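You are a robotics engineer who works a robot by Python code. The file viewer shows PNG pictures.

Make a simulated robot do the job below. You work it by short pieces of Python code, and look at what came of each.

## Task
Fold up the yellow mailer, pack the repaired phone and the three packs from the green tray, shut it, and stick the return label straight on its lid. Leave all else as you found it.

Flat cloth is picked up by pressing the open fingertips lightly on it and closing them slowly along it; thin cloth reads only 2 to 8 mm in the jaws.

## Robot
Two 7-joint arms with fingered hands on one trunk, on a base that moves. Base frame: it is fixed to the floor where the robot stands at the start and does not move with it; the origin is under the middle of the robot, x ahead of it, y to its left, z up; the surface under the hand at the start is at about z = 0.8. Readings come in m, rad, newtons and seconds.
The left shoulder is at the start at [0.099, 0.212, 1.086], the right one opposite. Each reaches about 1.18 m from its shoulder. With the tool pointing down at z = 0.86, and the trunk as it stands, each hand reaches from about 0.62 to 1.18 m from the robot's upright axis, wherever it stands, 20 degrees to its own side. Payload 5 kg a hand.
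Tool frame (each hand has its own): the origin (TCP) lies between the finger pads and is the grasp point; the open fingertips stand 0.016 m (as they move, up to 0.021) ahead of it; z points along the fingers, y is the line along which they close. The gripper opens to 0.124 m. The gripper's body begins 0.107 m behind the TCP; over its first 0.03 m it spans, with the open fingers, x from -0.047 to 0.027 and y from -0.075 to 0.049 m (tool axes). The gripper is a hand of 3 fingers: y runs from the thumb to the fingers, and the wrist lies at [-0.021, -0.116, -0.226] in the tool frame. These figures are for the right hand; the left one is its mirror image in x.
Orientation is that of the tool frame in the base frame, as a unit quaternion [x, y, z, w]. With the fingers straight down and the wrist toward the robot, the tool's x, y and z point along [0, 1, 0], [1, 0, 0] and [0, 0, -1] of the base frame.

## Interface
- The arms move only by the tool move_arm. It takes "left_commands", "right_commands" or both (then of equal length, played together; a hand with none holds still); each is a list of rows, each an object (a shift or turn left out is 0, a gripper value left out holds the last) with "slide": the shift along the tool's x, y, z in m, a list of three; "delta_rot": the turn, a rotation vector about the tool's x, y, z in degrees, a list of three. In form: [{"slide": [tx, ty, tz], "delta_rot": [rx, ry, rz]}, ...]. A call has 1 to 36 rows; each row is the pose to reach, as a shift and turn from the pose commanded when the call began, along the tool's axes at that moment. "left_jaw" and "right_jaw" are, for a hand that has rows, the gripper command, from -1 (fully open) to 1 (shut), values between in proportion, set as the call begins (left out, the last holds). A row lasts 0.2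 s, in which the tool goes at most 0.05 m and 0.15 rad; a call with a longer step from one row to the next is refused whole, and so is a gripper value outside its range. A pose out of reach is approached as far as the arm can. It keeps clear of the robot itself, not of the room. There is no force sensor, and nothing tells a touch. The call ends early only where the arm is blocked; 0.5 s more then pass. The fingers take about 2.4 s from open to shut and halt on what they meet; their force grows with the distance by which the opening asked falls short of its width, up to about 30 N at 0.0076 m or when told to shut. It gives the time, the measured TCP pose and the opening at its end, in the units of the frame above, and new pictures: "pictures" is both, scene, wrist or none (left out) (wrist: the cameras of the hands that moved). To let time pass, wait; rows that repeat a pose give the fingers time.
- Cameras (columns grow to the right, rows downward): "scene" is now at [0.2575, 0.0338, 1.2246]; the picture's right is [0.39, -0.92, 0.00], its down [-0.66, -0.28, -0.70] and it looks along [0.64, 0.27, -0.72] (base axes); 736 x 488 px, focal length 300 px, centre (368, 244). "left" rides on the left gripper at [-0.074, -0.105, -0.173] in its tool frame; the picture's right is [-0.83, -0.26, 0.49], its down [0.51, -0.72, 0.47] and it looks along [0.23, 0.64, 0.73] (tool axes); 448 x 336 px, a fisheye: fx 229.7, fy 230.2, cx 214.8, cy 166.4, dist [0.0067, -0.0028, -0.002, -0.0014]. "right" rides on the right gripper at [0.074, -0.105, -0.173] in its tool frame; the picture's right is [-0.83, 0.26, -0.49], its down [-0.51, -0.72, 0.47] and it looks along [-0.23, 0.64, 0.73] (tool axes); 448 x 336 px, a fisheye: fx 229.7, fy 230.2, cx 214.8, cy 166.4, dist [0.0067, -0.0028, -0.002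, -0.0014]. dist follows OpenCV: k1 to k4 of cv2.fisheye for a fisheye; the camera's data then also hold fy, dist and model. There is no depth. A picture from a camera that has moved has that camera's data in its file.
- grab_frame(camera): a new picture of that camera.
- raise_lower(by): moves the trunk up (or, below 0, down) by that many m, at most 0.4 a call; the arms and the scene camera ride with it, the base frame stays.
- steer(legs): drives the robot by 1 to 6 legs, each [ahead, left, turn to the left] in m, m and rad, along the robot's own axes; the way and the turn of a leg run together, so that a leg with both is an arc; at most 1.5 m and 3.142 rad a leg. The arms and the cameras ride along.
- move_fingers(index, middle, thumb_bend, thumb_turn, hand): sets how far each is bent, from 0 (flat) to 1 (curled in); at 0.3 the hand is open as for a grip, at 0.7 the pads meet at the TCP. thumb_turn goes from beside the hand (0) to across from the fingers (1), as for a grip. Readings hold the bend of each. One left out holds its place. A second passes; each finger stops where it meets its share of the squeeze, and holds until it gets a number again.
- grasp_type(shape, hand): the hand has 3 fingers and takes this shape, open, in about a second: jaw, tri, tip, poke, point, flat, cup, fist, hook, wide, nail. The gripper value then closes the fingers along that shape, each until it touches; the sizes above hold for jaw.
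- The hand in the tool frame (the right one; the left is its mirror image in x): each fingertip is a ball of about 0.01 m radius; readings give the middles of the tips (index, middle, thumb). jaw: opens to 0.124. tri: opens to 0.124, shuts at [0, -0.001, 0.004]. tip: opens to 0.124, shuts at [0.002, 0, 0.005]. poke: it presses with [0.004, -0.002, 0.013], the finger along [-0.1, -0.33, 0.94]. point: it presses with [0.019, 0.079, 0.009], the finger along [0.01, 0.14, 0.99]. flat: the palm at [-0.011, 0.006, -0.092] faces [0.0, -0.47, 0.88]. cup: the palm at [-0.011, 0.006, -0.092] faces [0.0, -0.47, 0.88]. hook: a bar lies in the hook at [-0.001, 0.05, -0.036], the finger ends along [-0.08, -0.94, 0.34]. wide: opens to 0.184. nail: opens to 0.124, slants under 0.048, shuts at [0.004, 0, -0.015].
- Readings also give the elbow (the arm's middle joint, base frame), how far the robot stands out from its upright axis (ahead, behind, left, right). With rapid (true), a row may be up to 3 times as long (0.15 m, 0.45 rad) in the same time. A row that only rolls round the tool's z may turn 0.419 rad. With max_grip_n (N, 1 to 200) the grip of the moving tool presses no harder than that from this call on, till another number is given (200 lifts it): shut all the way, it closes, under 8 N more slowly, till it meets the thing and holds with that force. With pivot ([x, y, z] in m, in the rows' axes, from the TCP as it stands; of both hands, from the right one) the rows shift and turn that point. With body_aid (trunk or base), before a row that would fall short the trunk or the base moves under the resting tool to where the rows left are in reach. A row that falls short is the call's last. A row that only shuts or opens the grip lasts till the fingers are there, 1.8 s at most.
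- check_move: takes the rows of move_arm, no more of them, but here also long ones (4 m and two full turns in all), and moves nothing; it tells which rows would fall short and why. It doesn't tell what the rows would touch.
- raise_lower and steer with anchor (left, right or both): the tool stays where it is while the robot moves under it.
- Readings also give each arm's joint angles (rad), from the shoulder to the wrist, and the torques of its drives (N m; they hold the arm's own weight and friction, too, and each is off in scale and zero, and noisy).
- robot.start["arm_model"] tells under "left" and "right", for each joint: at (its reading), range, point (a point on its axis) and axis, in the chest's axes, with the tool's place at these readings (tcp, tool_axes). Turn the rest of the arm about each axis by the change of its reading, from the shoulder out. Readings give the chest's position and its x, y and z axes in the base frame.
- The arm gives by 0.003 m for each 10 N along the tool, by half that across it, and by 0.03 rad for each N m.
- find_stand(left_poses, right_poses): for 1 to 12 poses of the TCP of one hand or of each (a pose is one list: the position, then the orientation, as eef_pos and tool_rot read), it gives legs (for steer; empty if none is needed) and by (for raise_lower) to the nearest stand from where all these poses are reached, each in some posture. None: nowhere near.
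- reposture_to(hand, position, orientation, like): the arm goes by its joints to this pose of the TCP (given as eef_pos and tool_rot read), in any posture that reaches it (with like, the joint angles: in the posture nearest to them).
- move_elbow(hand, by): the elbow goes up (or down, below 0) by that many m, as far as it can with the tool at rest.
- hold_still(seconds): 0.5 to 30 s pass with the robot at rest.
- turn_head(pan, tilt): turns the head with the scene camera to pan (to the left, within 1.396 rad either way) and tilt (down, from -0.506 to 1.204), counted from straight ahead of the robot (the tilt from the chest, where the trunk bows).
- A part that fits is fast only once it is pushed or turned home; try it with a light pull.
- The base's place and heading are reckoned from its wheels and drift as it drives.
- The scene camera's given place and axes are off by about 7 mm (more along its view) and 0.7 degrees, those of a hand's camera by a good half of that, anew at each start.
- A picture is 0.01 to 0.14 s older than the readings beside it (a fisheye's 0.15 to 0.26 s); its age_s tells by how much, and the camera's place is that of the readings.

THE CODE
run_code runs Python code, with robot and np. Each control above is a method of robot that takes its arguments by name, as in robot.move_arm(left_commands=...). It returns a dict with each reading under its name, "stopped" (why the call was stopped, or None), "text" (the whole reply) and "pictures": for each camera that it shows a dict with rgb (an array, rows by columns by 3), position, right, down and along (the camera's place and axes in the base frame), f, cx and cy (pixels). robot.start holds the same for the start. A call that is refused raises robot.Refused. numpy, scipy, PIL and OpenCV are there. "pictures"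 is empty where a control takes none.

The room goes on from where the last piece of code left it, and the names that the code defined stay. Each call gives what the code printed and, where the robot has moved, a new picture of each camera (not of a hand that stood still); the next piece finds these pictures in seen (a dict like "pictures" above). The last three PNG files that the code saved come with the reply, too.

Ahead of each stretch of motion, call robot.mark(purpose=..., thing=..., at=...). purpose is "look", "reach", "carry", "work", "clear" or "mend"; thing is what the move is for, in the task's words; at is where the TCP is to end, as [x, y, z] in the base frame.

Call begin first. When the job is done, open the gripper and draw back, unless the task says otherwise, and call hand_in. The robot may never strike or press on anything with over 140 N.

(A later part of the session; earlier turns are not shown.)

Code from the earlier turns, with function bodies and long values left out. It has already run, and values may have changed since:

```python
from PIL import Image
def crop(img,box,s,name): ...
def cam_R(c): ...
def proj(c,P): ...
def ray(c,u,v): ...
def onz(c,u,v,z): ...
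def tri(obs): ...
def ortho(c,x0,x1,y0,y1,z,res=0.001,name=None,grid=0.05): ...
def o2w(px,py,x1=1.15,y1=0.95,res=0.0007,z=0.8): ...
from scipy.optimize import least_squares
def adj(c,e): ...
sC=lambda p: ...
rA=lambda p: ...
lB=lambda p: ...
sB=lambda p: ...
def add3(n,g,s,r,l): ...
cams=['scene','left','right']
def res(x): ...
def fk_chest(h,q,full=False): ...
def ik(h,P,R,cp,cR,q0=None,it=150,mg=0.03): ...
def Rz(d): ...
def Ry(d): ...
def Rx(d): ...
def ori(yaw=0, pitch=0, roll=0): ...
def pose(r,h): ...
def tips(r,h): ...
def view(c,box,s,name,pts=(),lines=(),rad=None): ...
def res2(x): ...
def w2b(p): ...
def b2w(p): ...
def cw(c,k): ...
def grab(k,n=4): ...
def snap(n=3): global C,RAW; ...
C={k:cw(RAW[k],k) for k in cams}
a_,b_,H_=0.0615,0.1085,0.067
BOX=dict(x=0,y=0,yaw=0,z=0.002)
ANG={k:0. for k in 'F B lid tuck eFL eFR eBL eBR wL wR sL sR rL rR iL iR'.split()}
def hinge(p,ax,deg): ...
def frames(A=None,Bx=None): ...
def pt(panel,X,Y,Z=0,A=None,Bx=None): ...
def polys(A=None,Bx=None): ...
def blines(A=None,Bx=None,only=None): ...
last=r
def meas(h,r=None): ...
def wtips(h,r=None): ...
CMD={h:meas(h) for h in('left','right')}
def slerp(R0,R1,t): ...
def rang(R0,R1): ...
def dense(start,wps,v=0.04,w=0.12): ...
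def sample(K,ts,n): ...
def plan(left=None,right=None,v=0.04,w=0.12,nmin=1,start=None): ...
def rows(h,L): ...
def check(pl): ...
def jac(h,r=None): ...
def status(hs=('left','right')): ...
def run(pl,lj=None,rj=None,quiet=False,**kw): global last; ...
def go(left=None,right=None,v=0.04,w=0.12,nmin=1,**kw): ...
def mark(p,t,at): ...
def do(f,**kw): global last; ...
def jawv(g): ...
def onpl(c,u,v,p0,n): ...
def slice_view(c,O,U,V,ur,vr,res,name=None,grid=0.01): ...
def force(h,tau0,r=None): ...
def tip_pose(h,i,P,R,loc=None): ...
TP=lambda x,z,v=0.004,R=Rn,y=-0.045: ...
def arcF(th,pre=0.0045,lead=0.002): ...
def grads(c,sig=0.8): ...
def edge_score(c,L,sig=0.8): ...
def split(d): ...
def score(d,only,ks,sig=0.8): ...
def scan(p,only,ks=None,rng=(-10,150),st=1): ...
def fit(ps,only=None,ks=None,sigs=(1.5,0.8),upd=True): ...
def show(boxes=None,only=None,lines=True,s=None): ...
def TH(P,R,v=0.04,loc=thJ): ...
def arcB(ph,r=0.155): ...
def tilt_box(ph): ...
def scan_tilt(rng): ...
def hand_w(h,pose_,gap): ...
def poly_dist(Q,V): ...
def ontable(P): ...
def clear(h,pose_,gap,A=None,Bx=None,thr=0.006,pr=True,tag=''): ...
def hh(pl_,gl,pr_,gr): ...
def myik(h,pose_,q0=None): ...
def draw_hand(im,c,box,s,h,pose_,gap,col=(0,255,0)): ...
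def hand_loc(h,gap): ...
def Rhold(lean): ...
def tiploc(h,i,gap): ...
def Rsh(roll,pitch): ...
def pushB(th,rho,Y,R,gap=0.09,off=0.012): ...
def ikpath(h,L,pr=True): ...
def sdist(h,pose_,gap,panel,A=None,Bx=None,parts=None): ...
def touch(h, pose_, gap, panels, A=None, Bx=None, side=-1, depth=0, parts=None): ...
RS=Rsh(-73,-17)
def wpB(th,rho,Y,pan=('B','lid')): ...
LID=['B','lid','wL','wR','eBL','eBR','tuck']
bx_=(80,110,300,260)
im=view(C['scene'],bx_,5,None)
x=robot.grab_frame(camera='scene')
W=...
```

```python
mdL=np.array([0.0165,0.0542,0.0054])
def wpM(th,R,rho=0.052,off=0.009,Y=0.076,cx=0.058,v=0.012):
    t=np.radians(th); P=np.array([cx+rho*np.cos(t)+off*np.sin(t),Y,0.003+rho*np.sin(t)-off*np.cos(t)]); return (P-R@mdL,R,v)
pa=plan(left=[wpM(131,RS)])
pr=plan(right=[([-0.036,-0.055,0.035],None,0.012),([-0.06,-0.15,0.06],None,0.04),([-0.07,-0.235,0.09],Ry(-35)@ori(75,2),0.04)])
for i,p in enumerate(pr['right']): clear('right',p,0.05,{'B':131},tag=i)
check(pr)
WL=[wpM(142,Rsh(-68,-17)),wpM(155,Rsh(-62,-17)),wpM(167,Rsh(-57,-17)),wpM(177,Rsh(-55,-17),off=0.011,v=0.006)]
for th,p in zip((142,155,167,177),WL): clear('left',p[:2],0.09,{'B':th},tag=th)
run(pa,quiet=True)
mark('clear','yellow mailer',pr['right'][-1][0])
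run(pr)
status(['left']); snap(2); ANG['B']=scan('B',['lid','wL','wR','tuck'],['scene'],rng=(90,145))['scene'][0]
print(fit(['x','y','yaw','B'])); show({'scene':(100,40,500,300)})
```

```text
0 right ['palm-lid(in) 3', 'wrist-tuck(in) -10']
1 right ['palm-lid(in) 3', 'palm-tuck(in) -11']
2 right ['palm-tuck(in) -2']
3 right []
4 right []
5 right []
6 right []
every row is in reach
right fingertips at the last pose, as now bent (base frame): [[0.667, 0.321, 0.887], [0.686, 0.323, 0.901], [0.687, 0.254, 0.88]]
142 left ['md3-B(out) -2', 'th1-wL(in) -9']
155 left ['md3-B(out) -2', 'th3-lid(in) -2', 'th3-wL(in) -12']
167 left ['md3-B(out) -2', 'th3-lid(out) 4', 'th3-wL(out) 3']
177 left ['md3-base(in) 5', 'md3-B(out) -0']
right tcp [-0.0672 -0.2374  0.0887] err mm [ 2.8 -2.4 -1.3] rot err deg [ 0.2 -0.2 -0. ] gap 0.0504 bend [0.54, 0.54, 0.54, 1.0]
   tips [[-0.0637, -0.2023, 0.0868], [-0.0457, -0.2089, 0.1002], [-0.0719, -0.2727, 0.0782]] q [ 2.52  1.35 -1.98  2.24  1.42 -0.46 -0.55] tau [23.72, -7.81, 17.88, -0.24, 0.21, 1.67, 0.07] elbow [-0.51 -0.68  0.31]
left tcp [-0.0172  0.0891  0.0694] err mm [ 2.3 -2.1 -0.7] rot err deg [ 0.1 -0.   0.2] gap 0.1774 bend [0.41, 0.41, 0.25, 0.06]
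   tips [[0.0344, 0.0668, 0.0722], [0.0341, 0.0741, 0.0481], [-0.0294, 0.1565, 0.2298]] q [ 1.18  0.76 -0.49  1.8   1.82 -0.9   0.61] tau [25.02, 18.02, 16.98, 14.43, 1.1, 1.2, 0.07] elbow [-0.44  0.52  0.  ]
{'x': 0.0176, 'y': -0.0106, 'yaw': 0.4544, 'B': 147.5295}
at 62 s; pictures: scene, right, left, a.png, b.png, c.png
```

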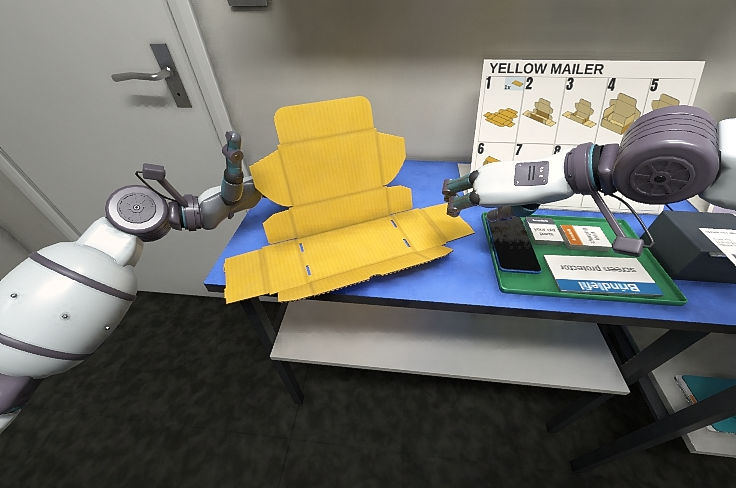

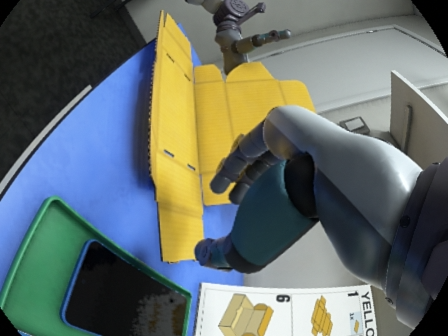

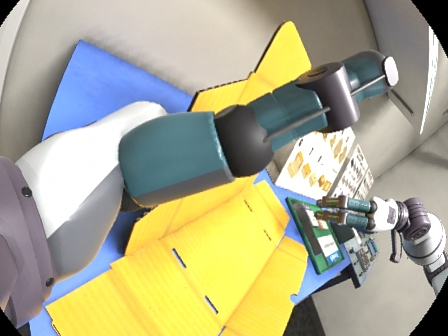

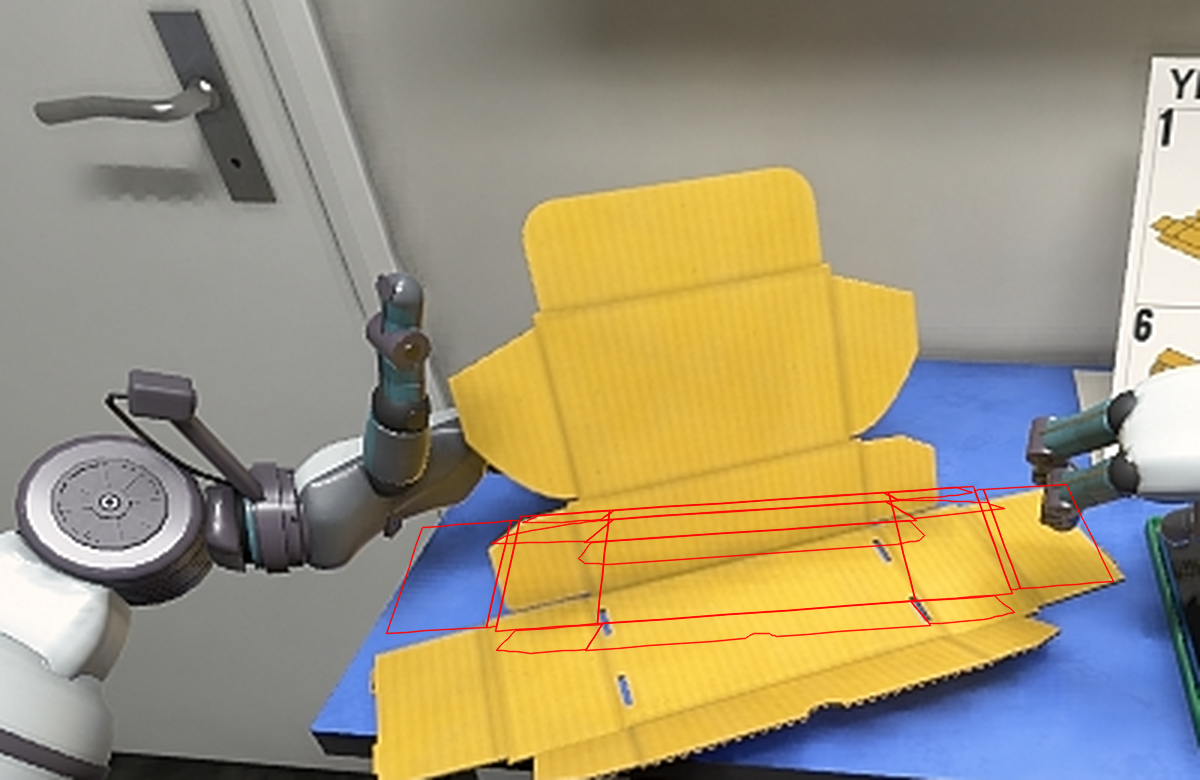

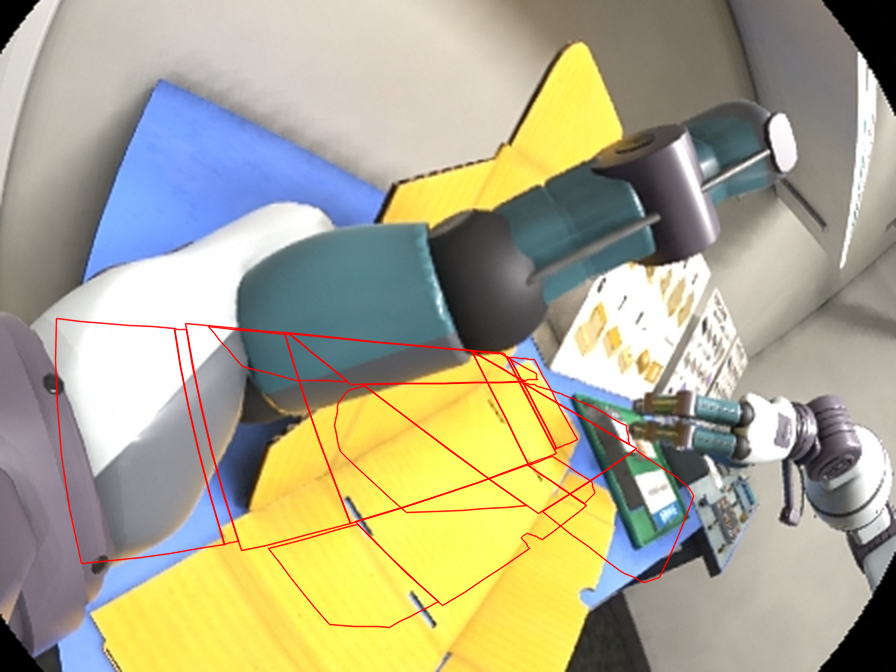

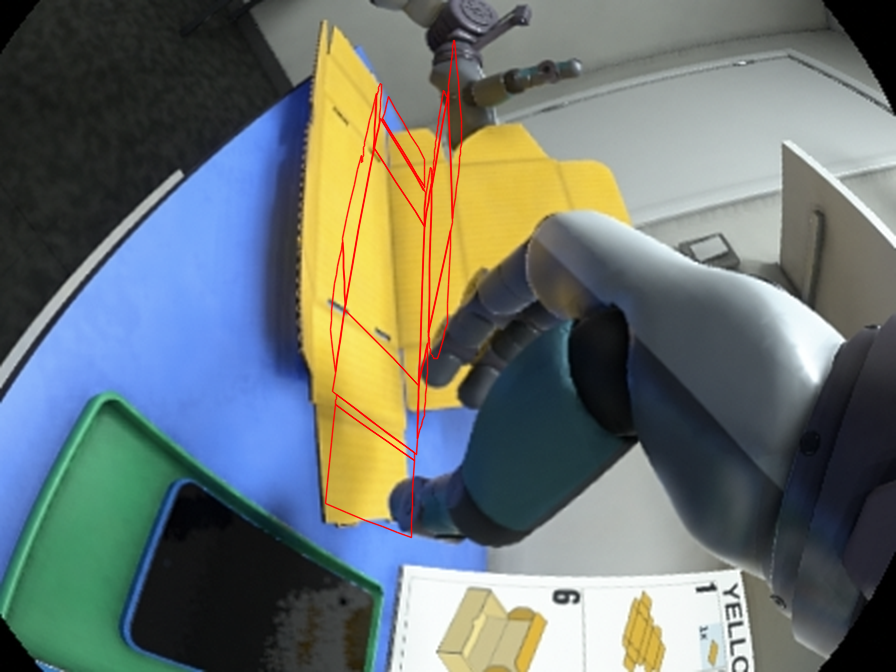

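```python
def fitpts(obs,ps,upd=True):
    # obs: (cam, panel, X, Y, u, v)
    cur=lambda p: ANG[p] if p in ANG else BOX.get(p,0)
    def f(x):
        T=frames(*split(dict(zip(ps,x))))
        return np.concatenate([proj(C[k],(T[pn]@[X,Y,0,1])[:3])-[u,v] for k,pn,X,Y,u,v in obs])
    so=least_squares(f,[cur(p) for p in ps],x_scale=[1 if (p in ANG or p in('yaw','pitch','roll')) else .002 for p in ps]); d={p:round(float(v),4) for p,v in zip(ps,so.x)}
    if upd: A,Bx=split(d); ANG.update(A); BOX.update(Bx)
    return d,np.abs(so.fun).max().round(1)
sp=lambda x,y:(100+x/3,40+y/3)
print(fitpts([('scene','base',.0315,.102,*sp(605,622)),('scene','base',-.0315,.102,*sp(626,689)),('scene','base',.0315,-.102,*sp(881,550)),('scene','base',-.0315,-.102,*sp(920,609)),('scene','lid',.2465,.096,*sp(538,314)),('scene','lid',.2465,-.096,*sp(826,265))],['x','y','yaw','B']))
print(fit(['x','y','yaw','B','F','lid'])); show({'scene':(100,40,500,320)})
```

```text
({'x': -0.0466, 'y': -0.015, 'yaw': 15.2692, 'B': 66.7608}, np.float64(0.8))
{'x': -0.0474, 'y': -0.016, 'yaw': 15.3997, 'B': 68.4573, 'F': 31.8096, 'lid': 1.0976}
at 62 s; pictures: a.png, b.png, c.png
```

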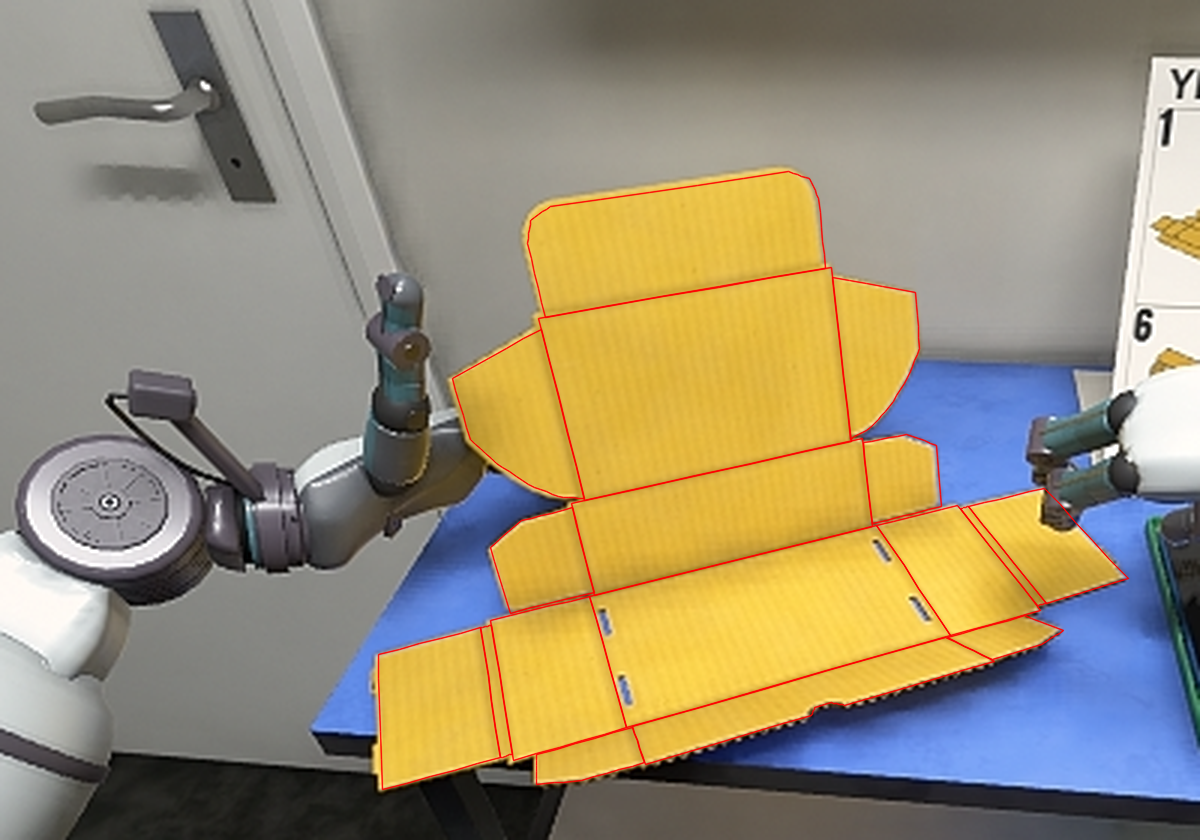

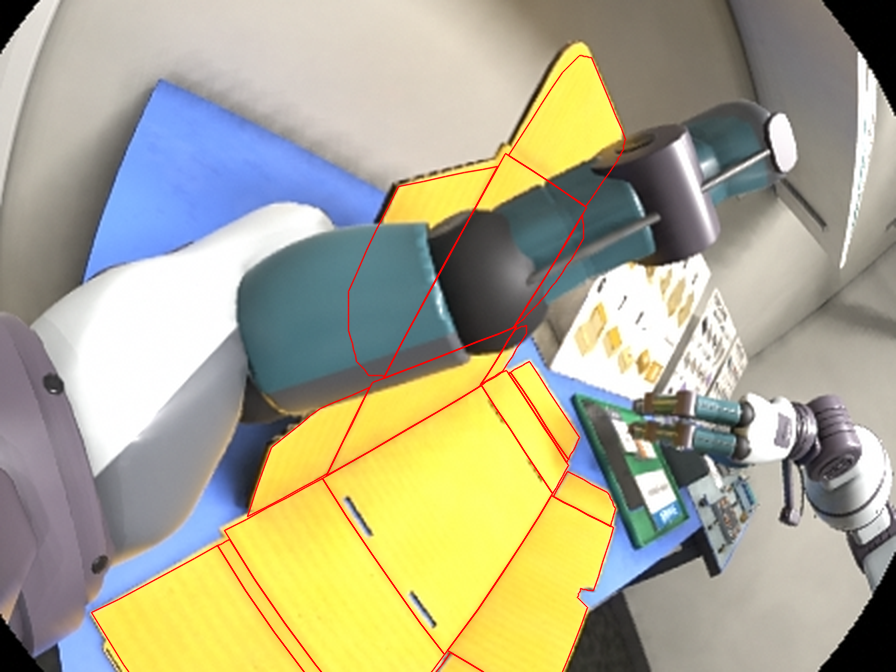

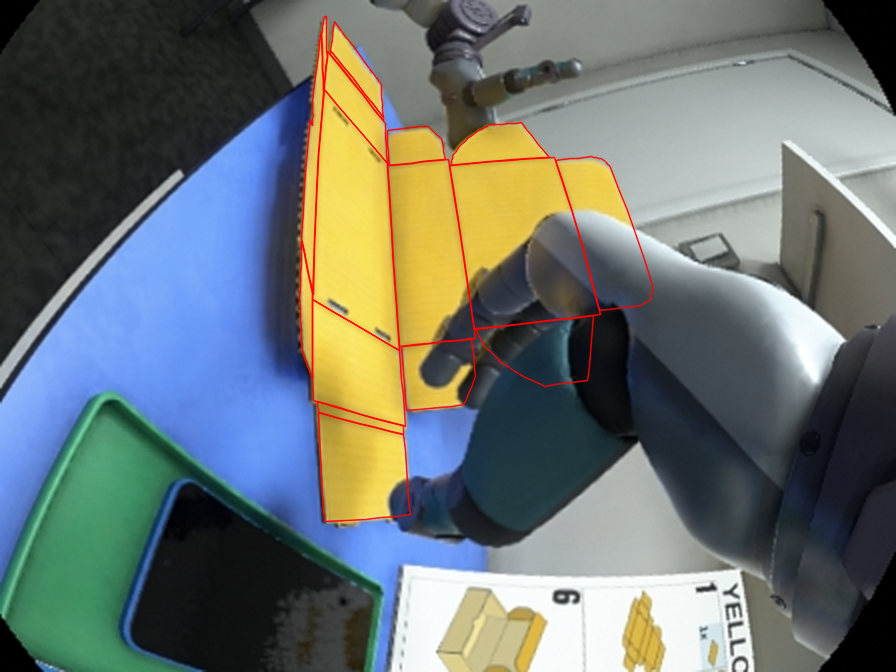

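```python
def BP(p,R=None,Bx=None):
    Bx={**BOX,**(Bx or {})}; Q=Rz(Bx['yaw']); P=Q@np.array(p,float)+[Bx['x'],Bx['y'],0]
    return (P,None if R is None else Q@R)
def inB(pose_,Bx=None):
    Bx={**BOX,**(Bx or {})}; Q=Rz(Bx['yaw']); return (Q.T@(pose_[0]-[Bx['x'],Bx['y'],0]),Q.T@pose_[1])
pr=plan(right=[(*BP([-0.01,-0.218,0.065],ori(20,5)),0.04),(*BP([0,-0.215,0.028],ori(0,0)),0.012),(*BP([0,-0.215,0.016],ori(0,0)),0.004)])
for i,p in enumerate(pr['right']): 
    c_=clear('right',p,0.07,pr=False)
    if c_: print(i,c_)
check(pr)
mark('mend','yellow mailer',pr['right'][-1][0])
run(pr,rj=jawv(0.07))
B0=dict(BOX); B1=dict(x=0.015,y=0.03,yaw=0)
lb=inB(CMD['left']); rb=inB(CMD['right'])
Ls=[];Rs=[]
preB=wpB(62,.072,.078)
lb1=(np.array([0.066,0.104,0.062]),RS)
for f in np.linspace(0,1,11)[1:]:
    s=f*f*(3-2*f); Bx={k:B0[k]+s*(B1[k]-B0[k]) for k in B1}
    Rs.append(BP(*rb,Bx)); g=min(1,2*f); Ls.append(BP(lb[0]+g*(lb1[0]-lb[0]),slerp(lb[1],lb1[1],g),Bx))
check({'left':Ls,'right':Rs})
mark('mend','yellow mailer',Rs[-1][0])
run({'left':Ls,'right':Rs})
BOX.update(B1); snap(2); print(fit(['x','y','yaw','B'],sigs=(3,1.5,0.8))); show({'scene':(100,40,500,320)})
```

```text
11 ['th3-iR(in) 5']
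12 ['th3-iR(in) 1', 'th3-table 4']
13 ['th3-iR(in) -3', 'th3-table 0']
every row is in reach
right fingertips at the last pose, as now bent (base frame): [[0.768, 0.358, 0.811], [0.783, 0.34, 0.811], [0.718, 0.308, 0.812]]
right tcp [ 0.0118 -0.2242  0.0188] err mm [ 2.1 -1.   2.8] rot err deg [-0.  -0.2  0.2] gap 0.0685 bend [0.48, 0.48, 0.48, 1.0]
   tips [[0.0516, -0.206, 0.0143], [0.0592, -0.2281, 0.0142], [-0.0323, -0.2369, 0.0152]] q [ 2.45  1.02 -1.97  2.    1.09 -0.89  0.93] tau [30.51, -4.78, 14.58, -0.74, -0.03, 0.46, -0.3] elbow [-0.37 -0.61  0.34]
every row is in reach
left fingertips at the last pose, as now bent (base frame): [[0.725, 0.685, 0.864], [0.722, 0.692, 0.84], [0.631, 0.743, 1.022]]
right fingertips at the last pose, as now bent (base frame): [[0.773, 0.393, 0.811], [0.783, 0.371, 0.811], [0.694, 0.35, 0.812]]
left tcp [0.0821 0.1338 0.0612] err mm [ 1.1 -0.2 -0.8] rot err deg [-0.2 -0.1  0.3] gap 0.1774 bend [0.41, 0.41, 0.25, 0.06]
   tips [[0.1338, 0.1116, 0.0642], [0.1335, 0.1188, 0.04], [0.0697, 0.2018, 0.2213]] q [ 1.34  0.65 -0.49  1.46  1.89 -1.04  0.43] tau [29.84, 16.57, 16.3, 15.47, 1.54, 0.97, 0.07] elbow [-0.38  0.48  0.01]
right tcp [ 0.0166 -0.185   0.0184] err mm [1.6 0.  2.4] rot err deg [0.  0.  0.1] gap 0.0662 bend [0.49, 0.48, 0.49, 1.0]
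   tips [[0.0601, -0.1767, 0.0135], [0.0612, -0.1999, 0.0131], [-0.0259, -0.187, 0.0142]] q [ 2.43  0.91 -1.95  2.02  0.97 -1.1   1.33] tau [33.07, -3.91, 15.63, -0.86, -0.34, 0.44, -0.06] elbow [-0.33 -0.57  0.35]
{'x': 0.0356, 'y': 0.001, 'yaw': 5.7725, 'B': 72.9377}
at 69 s; pictures: scene, right, left, a.png, b.png, c.png
```

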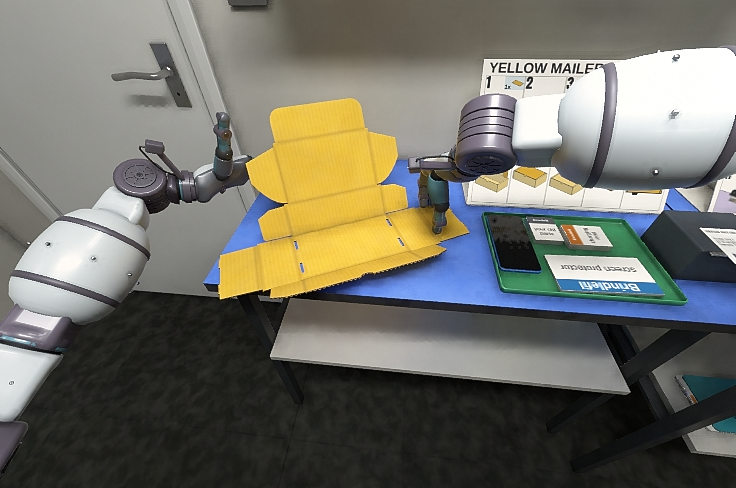

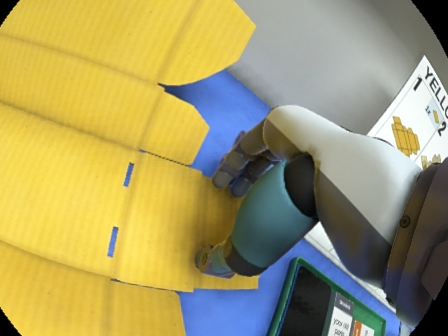

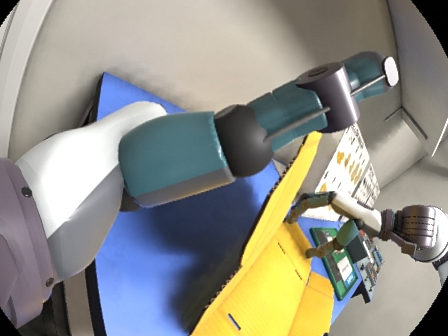

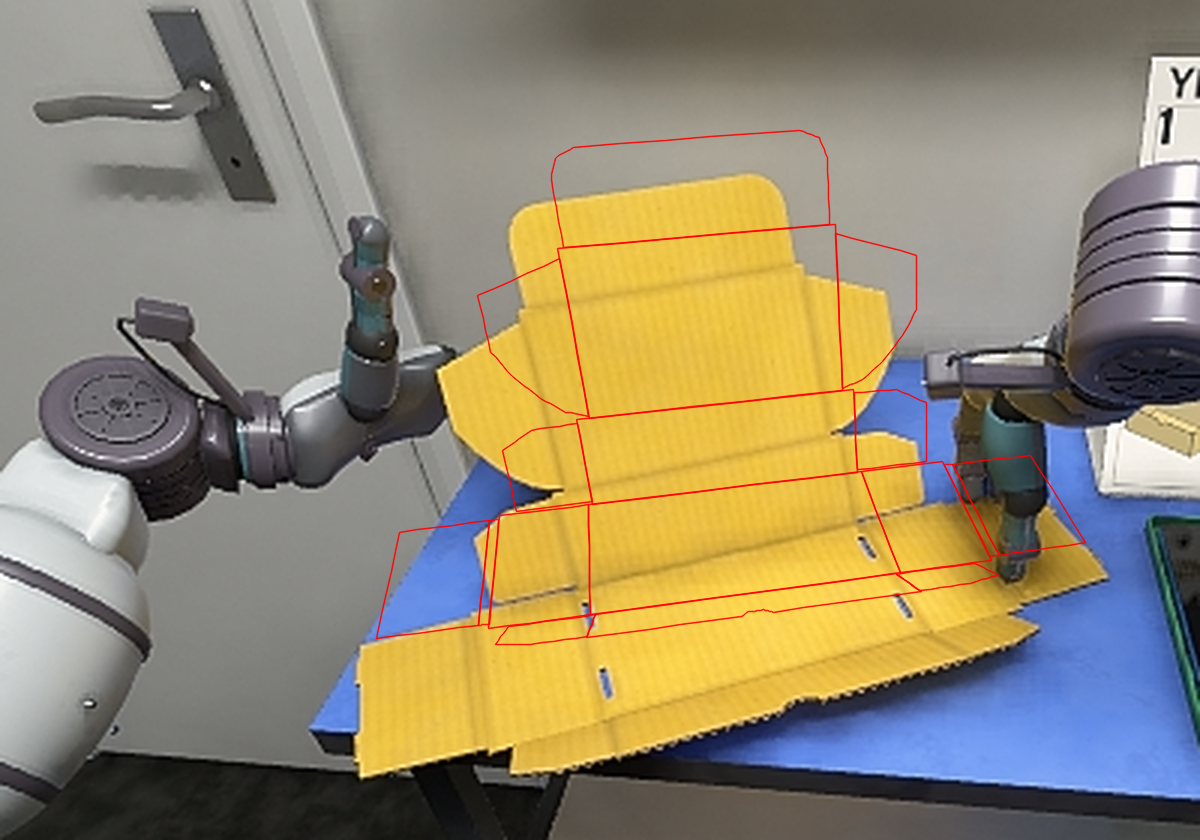

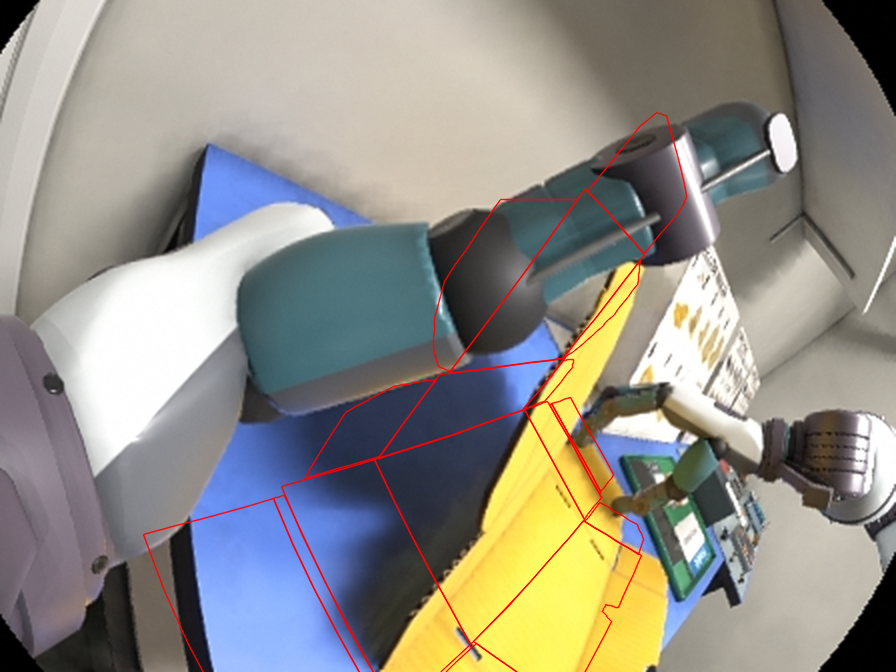

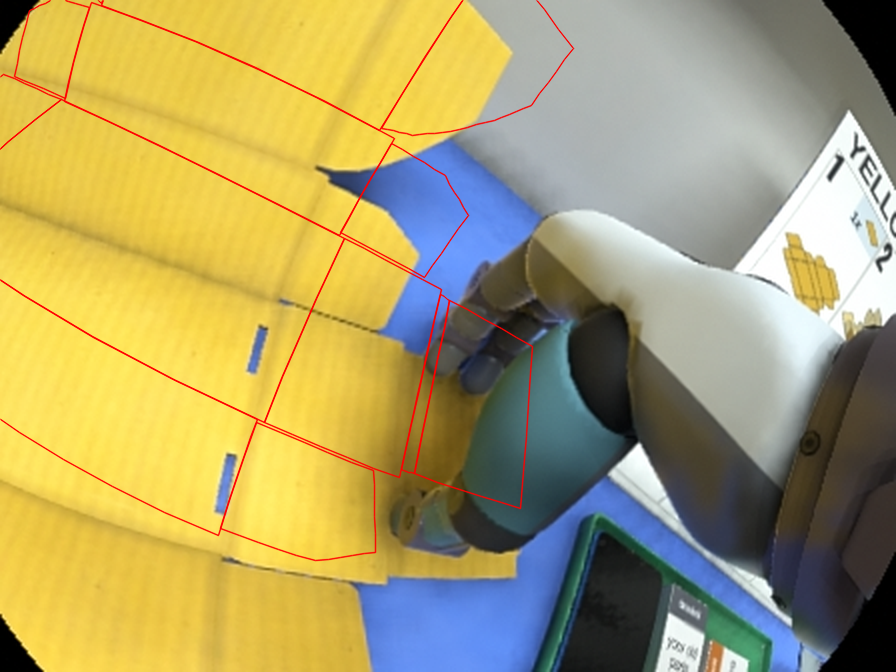

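```python
print(fitpts([('scene','base',.0315,.102,*sp(587,616)),('scene','base',-.0315,.102,*sp(606,683)),('scene','base',.0315,-.102,*sp(866,547)),('scene','base',-.0315,-.102,*sp(904,605)),('scene','lid',.2465,.096,*sp(521,310)),('scene','lid',.2465,-.096,*sp(799,264))],['x','y','yaw','B']))
print(fit(['x','y','yaw','B','F','lid'])); show({'scene':(100,40,500,320)})
print([inB((t,np.eye(3)))[0] for t in wtips('right')],inB(meas('right'))[0])
```

```text
({'x': -0.0419, 'y': -0.003, 'yaw': 14.8728, 'B': 59.6764}, np.float64(0.8))
{'x': -0.042, 'y': -0.0005, 'yaw': 14.5304, 'B': 60.3925, 'F': 30.2384, 'lid': -0.6091}
[array([ 0.0546, -0.1962,  0.0135]), array([ 0.0499, -0.2189,  0.0131]), array([-0.0312, -0.1846,  0.0142])] [ 0.0104 -0.1933  0.0184]
at 69 s; pictures: a.png, b.png, c.png
```

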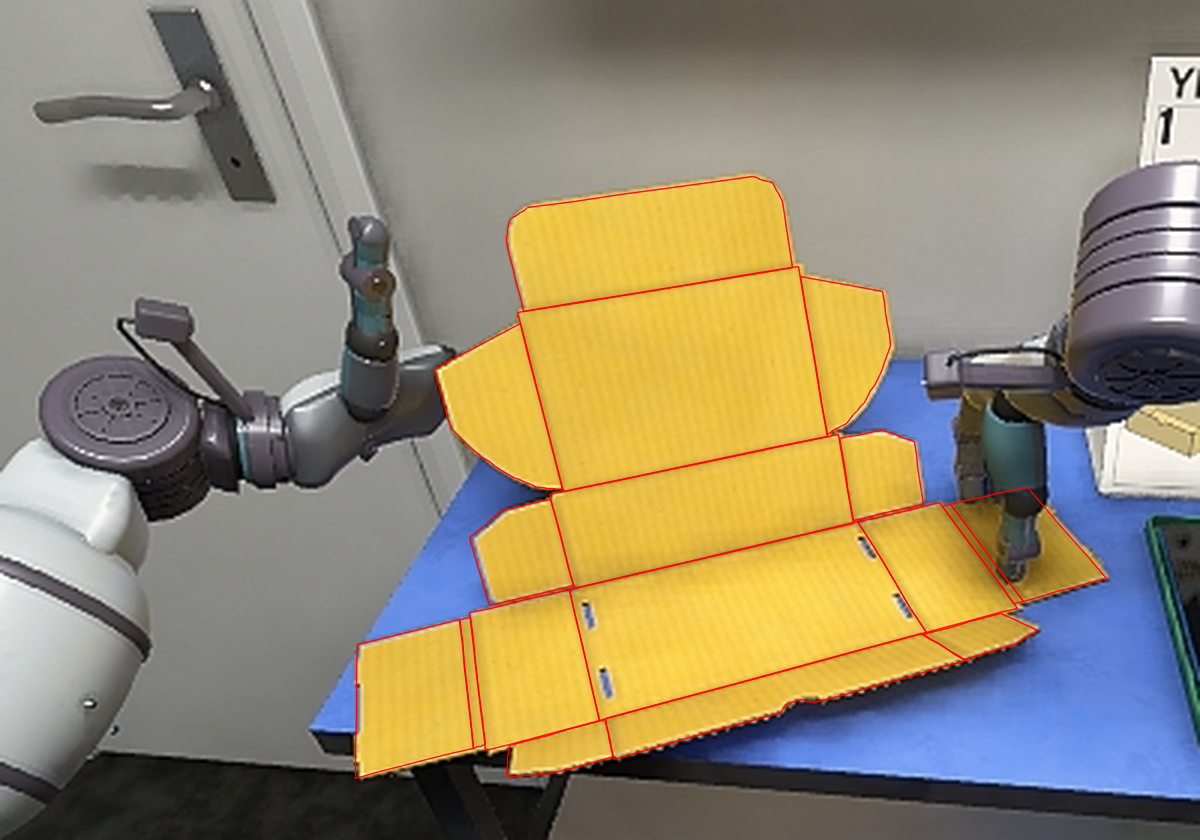

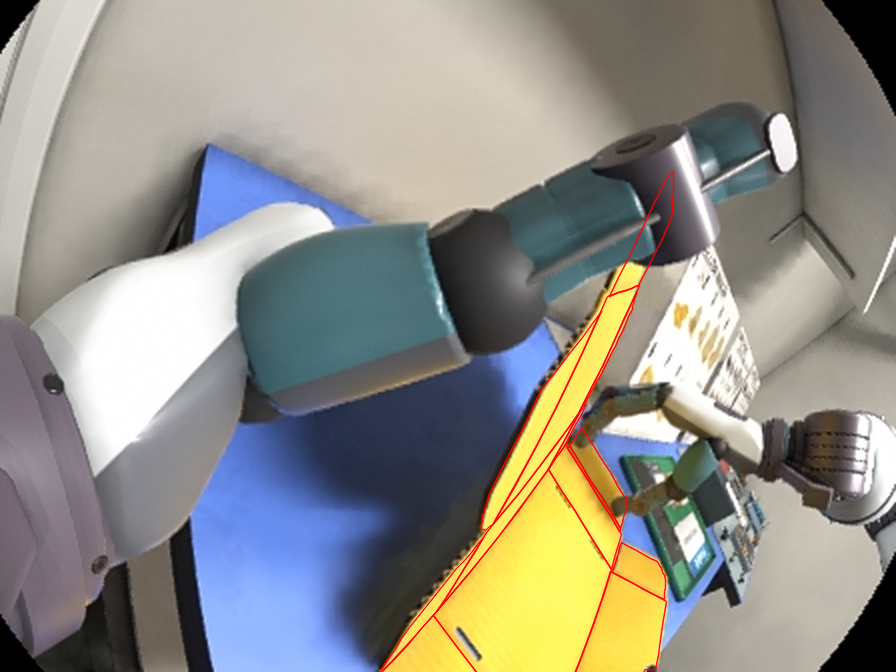

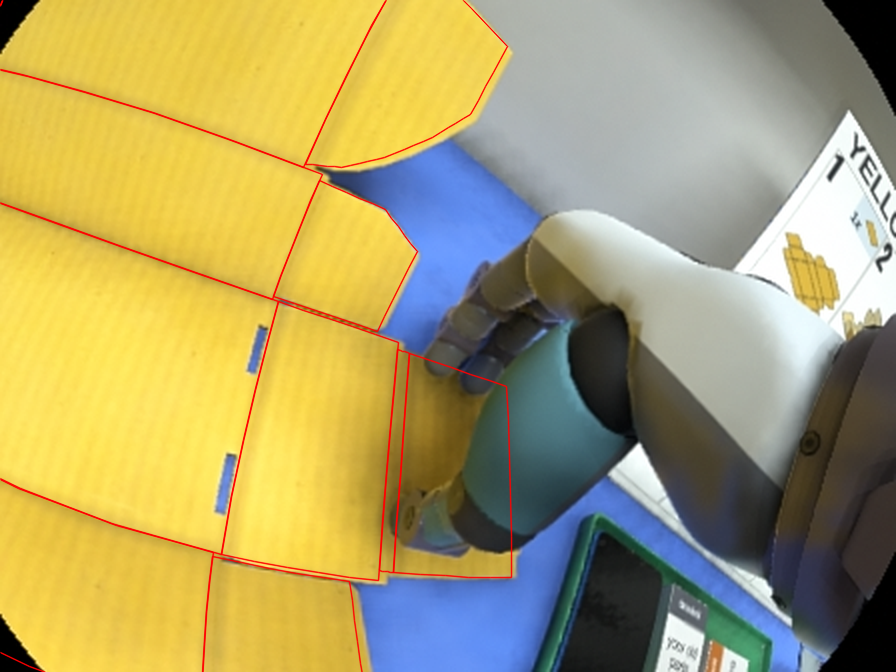

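```python
def wB(th,R,rho=0.052,off=0.009,Y=0.076,v=0.018):
    p=wpM(th,R,rho,off,Y,cx=a_); return (*BP(p[0],p[1]),v)
mark('reach','yellow mailer',BP([-0.002,-0.212,0.0095])[0])
pl=plan(right=[(CMD['right'][0]+[0,0,0.008],None,0.006),(*BP([-0.002,-0.212,0.024],ori(0)),0.012),(*BP([-0.002,-0.212,0.0095],ori(0)),0.004)],
        left=[(*BP([0.062,0.105,0.062],RS),0.02)])
WL=[(*BP(np.array([0.05,0.1,0.064]),RS),0.018),wB(90,RS,0.046),wB(105,RS,.048),wB(120,RS,.05),wB(132,RS),wB(144,Rsh(-69,-17)),wB(156,Rsh(-63,-17)),wB(168,Rsh(-58,-17),v=0.01),wB(180,Rsh(-56,-17),off=0.009,v=0.005)]
p2=plan(left=WL,start={'left':pl['left'][-1]})
check({'left':pl['left']+p2['left']})
run(pl)
mark('work','yellow mailer',WL[-1][0])
p2['left']+=[p2['left'][-1]]*2
run(p2); status(['right'])
snap(2); ANG.update(B=174,lid=-8,F=28); print(fit(['x','y','yaw','B','lid'])); show({'scene':(100,120,500,380)})
```

```text
every row is in reach
left fingertips at the last pose, as now bent (base frame): [[0.58, 0.568, 0.833], [0.571, 0.579, 0.813], [0.506, 0.561, 1.011]]
left tcp [-0.0069  0.1153  0.0623] err mm [ 1.4 -1.4  0.3] rot err deg [ 0.1 -0.   0.2] gap 0.1774 bend [0.41, 0.41, 0.25, 0.06]
   tips [[0.0487, 0.1067, 0.0652], [0.0465, 0.1137, 0.041], [-0.0358, 0.1775, 0.2226]] q [ 1.1   0.86 -0.49  1.92  1.58 -0.66  0.89] tau [23.13, 21.29, 18.19, 13.32, 0.53, 1.57, 0.01] elbow [-0.48  0.56  0.01]
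right tcp [ 0.0113 -0.2053  0.019 ] err mm [2.1 0.9 9.5] rot err deg [ 0.  -0.4 -0.1] gap 0.0711 bend [0.48, 0.47, 0.47, 1.0]
   tips [[0.0519, -0.1863, 0.0146], [0.0579, -0.2086, 0.0151], [-0.0347, -0.2168, 0.0144]] q [ 2.44  0.99 -1.96  2.01  1.06 -0.92  0.99] tau [23.51, -5.41, 8.13, -0.83, 0.67, 0.19, -0.2] elbow [-0.36 -0.6   0.34]
left tcp [-0.0996  0.0728  0.0497] err mm [ 3.   2.  12.3] rot err deg [-0.3 -3.8  0.8] gap 0.1774 bend [0.41, 0.36, 0.25, 0.06]
   tips [[-0.0438, 0.0649, 0.0496], [-0.0385, 0.076, 0.0364], [-0.1271, 0.0878, 0.2212]] q [ 1.1   0.94 -0.56  2.23  1.09 -0.84  1.32] tau [6.52, 19.06, -2.6, 7.88, 1.87, -4.46, -0.1] elbow [-0.5   0.58  0.04]
right tcp [ 0.0095 -0.2044  0.019 ] err mm [0.3 1.8 9.5] rot err deg [-0.1 -0.2  0.5] gap 0.0687 bend [0.48, 0.47, 0.48, 1.0]
   tips [[0.0499, -0.1849, 0.0144], [0.0571, -0.2081, 0.0139], [-0.0343, -0.2157, 0.0151]] q [ 2.44  0.99 -1.96  2.    1.07 -0.91  0.98] tau [23.44, -4.09, 9.27, -0.47, 0.58, -0.3, 0.05] elbow [-0.36 -0.6   0.34]
{'x': -0.0503, 'y': -0.0021, 'yaw': 16.921, 'B': 175.8258, 'lid': -2.699}
at 76 s; pictures: scene, right, left, a.png, b.png, c.png
```

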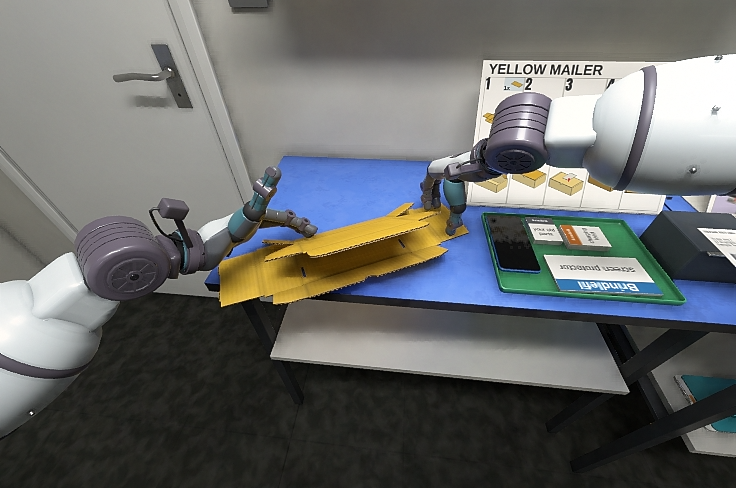

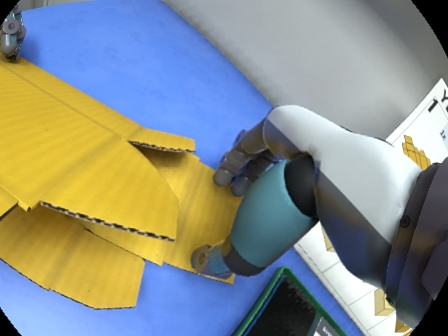

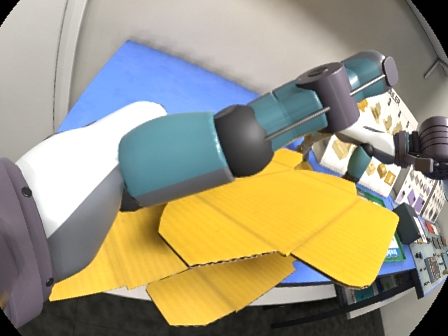

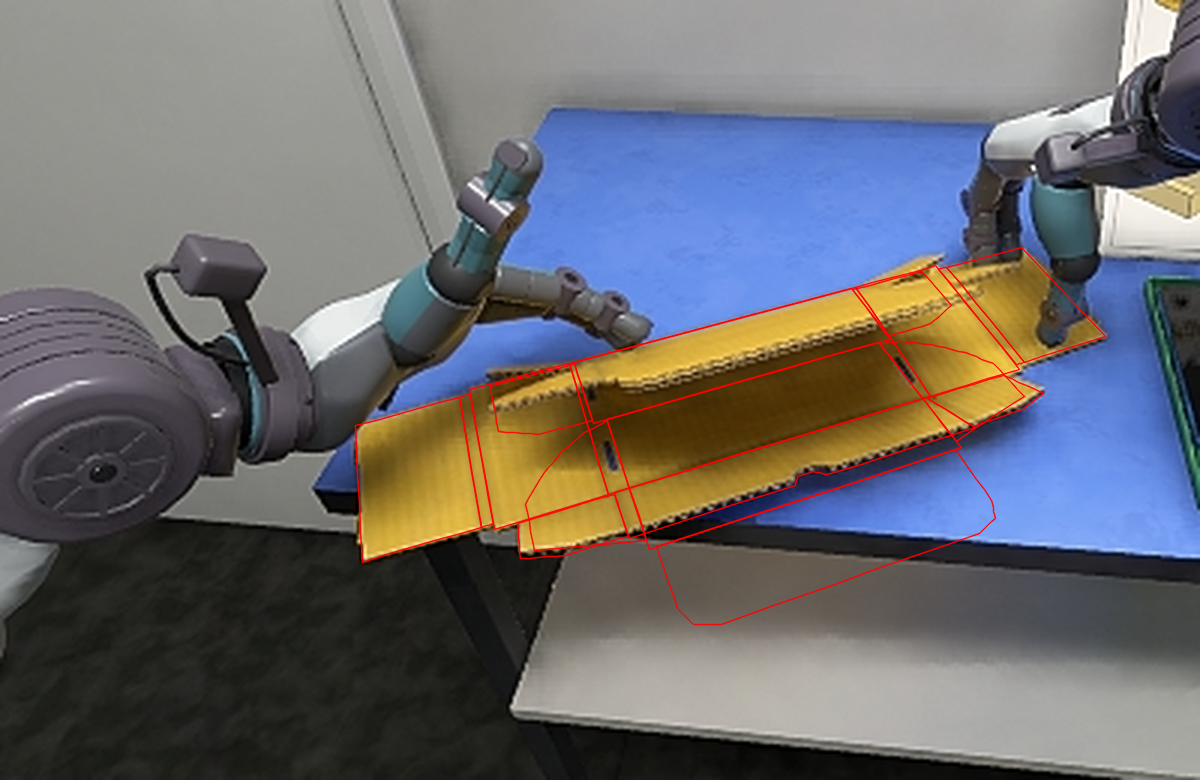

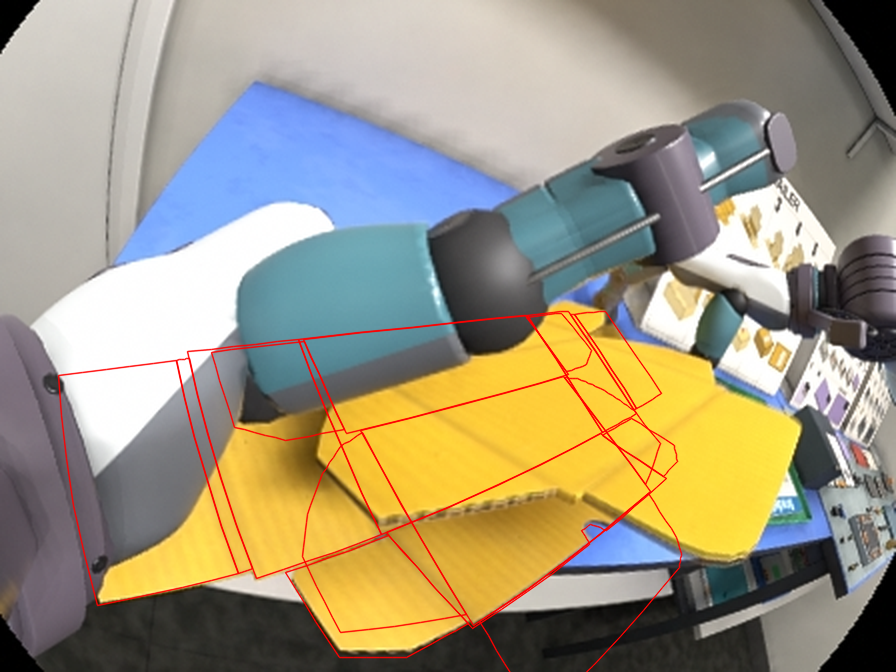

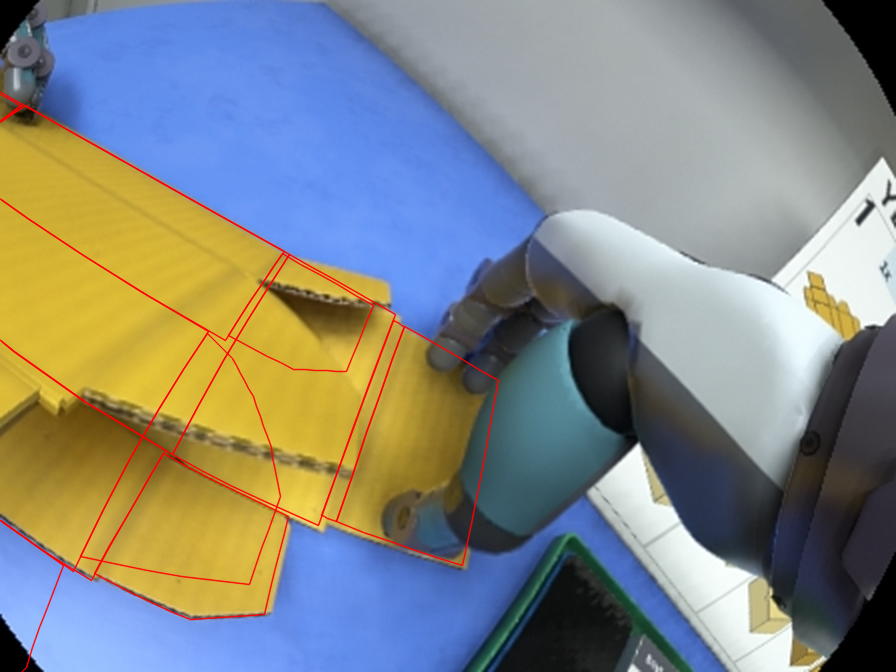

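```python
best=max((score({'B':b,'lid':l},['lid','wL','wR','tuck'],cams),b,l) for b in range(130,172,1) for l in range(-16,18,2)); print(best)
ANG.update(B=best[1],lid=best[2]); print(fit(['x','y','yaw','B','lid','eBL','eBR'])); 
view(C['right'],(0,30,260,330),4,'a.png',lines=blines(only=LID))
mark('clear','yellow mailer',BP([0.07,0.2,0.06])[0])
go(left=[wB(150,Rsh(-63,-17)),wB(125,RS),wB(95,RS,.046),(*BP([0.062,0.105,0.062],RS),0.025),(*BP([0.07,0.2,0.065],RS),0.03)])
snap(2); ANG.update(lid=0,eBL=0,eBR=0,F=30); ANG['B']=scan('B',['lid','wL','wR','tuck'],['scene'],rng=(50,100))['scene'][0]
print(fit(['x','y','yaw','B','lid','eBL','eBR','F']))
view(C['scene'],(100,40,500,320),3,'b.png',lines=blines());
```

```text
(np.float64(306.14218178442286), 139, -2)
{'x': -0.05, 'y': -0.0032, 'yaw': 16.9379, 'B': 139.1135, 'lid': -1.4511, 'eBL': 1.1206, 'eBR': 2.0829}
left tcp [-0.0417  0.2065  0.0654] err mm [-0.4 -2.   0.4] rot err deg [-0.  -0.1  0.4] gap 0.1773 bend [0.41, 0.41, 0.25, 0.06]
   tips [[0.0142, 0.2005, 0.0684], [0.0115, 0.2063, 0.0448], [-0.0736, 0.2676, 0.2256]] q [ 0.92  1.04 -0.34  1.96  1.82 -0.61  0.73] tau [19.44, 29.12, 19.14, 11.21, 0.67, 1.29, 0.01] elbow [-0.55  0.61  0.05]
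{'x': -0.0611, 'y': -0.0058, 'yaw': 19.1218, 'B': 78.348, 'lid': -2.4454, 'eBL': 10.4657, 'eBR': 0.541, 'F': 31.3238}
at 78 s; pictures: scene, left, a.png, b.png
```

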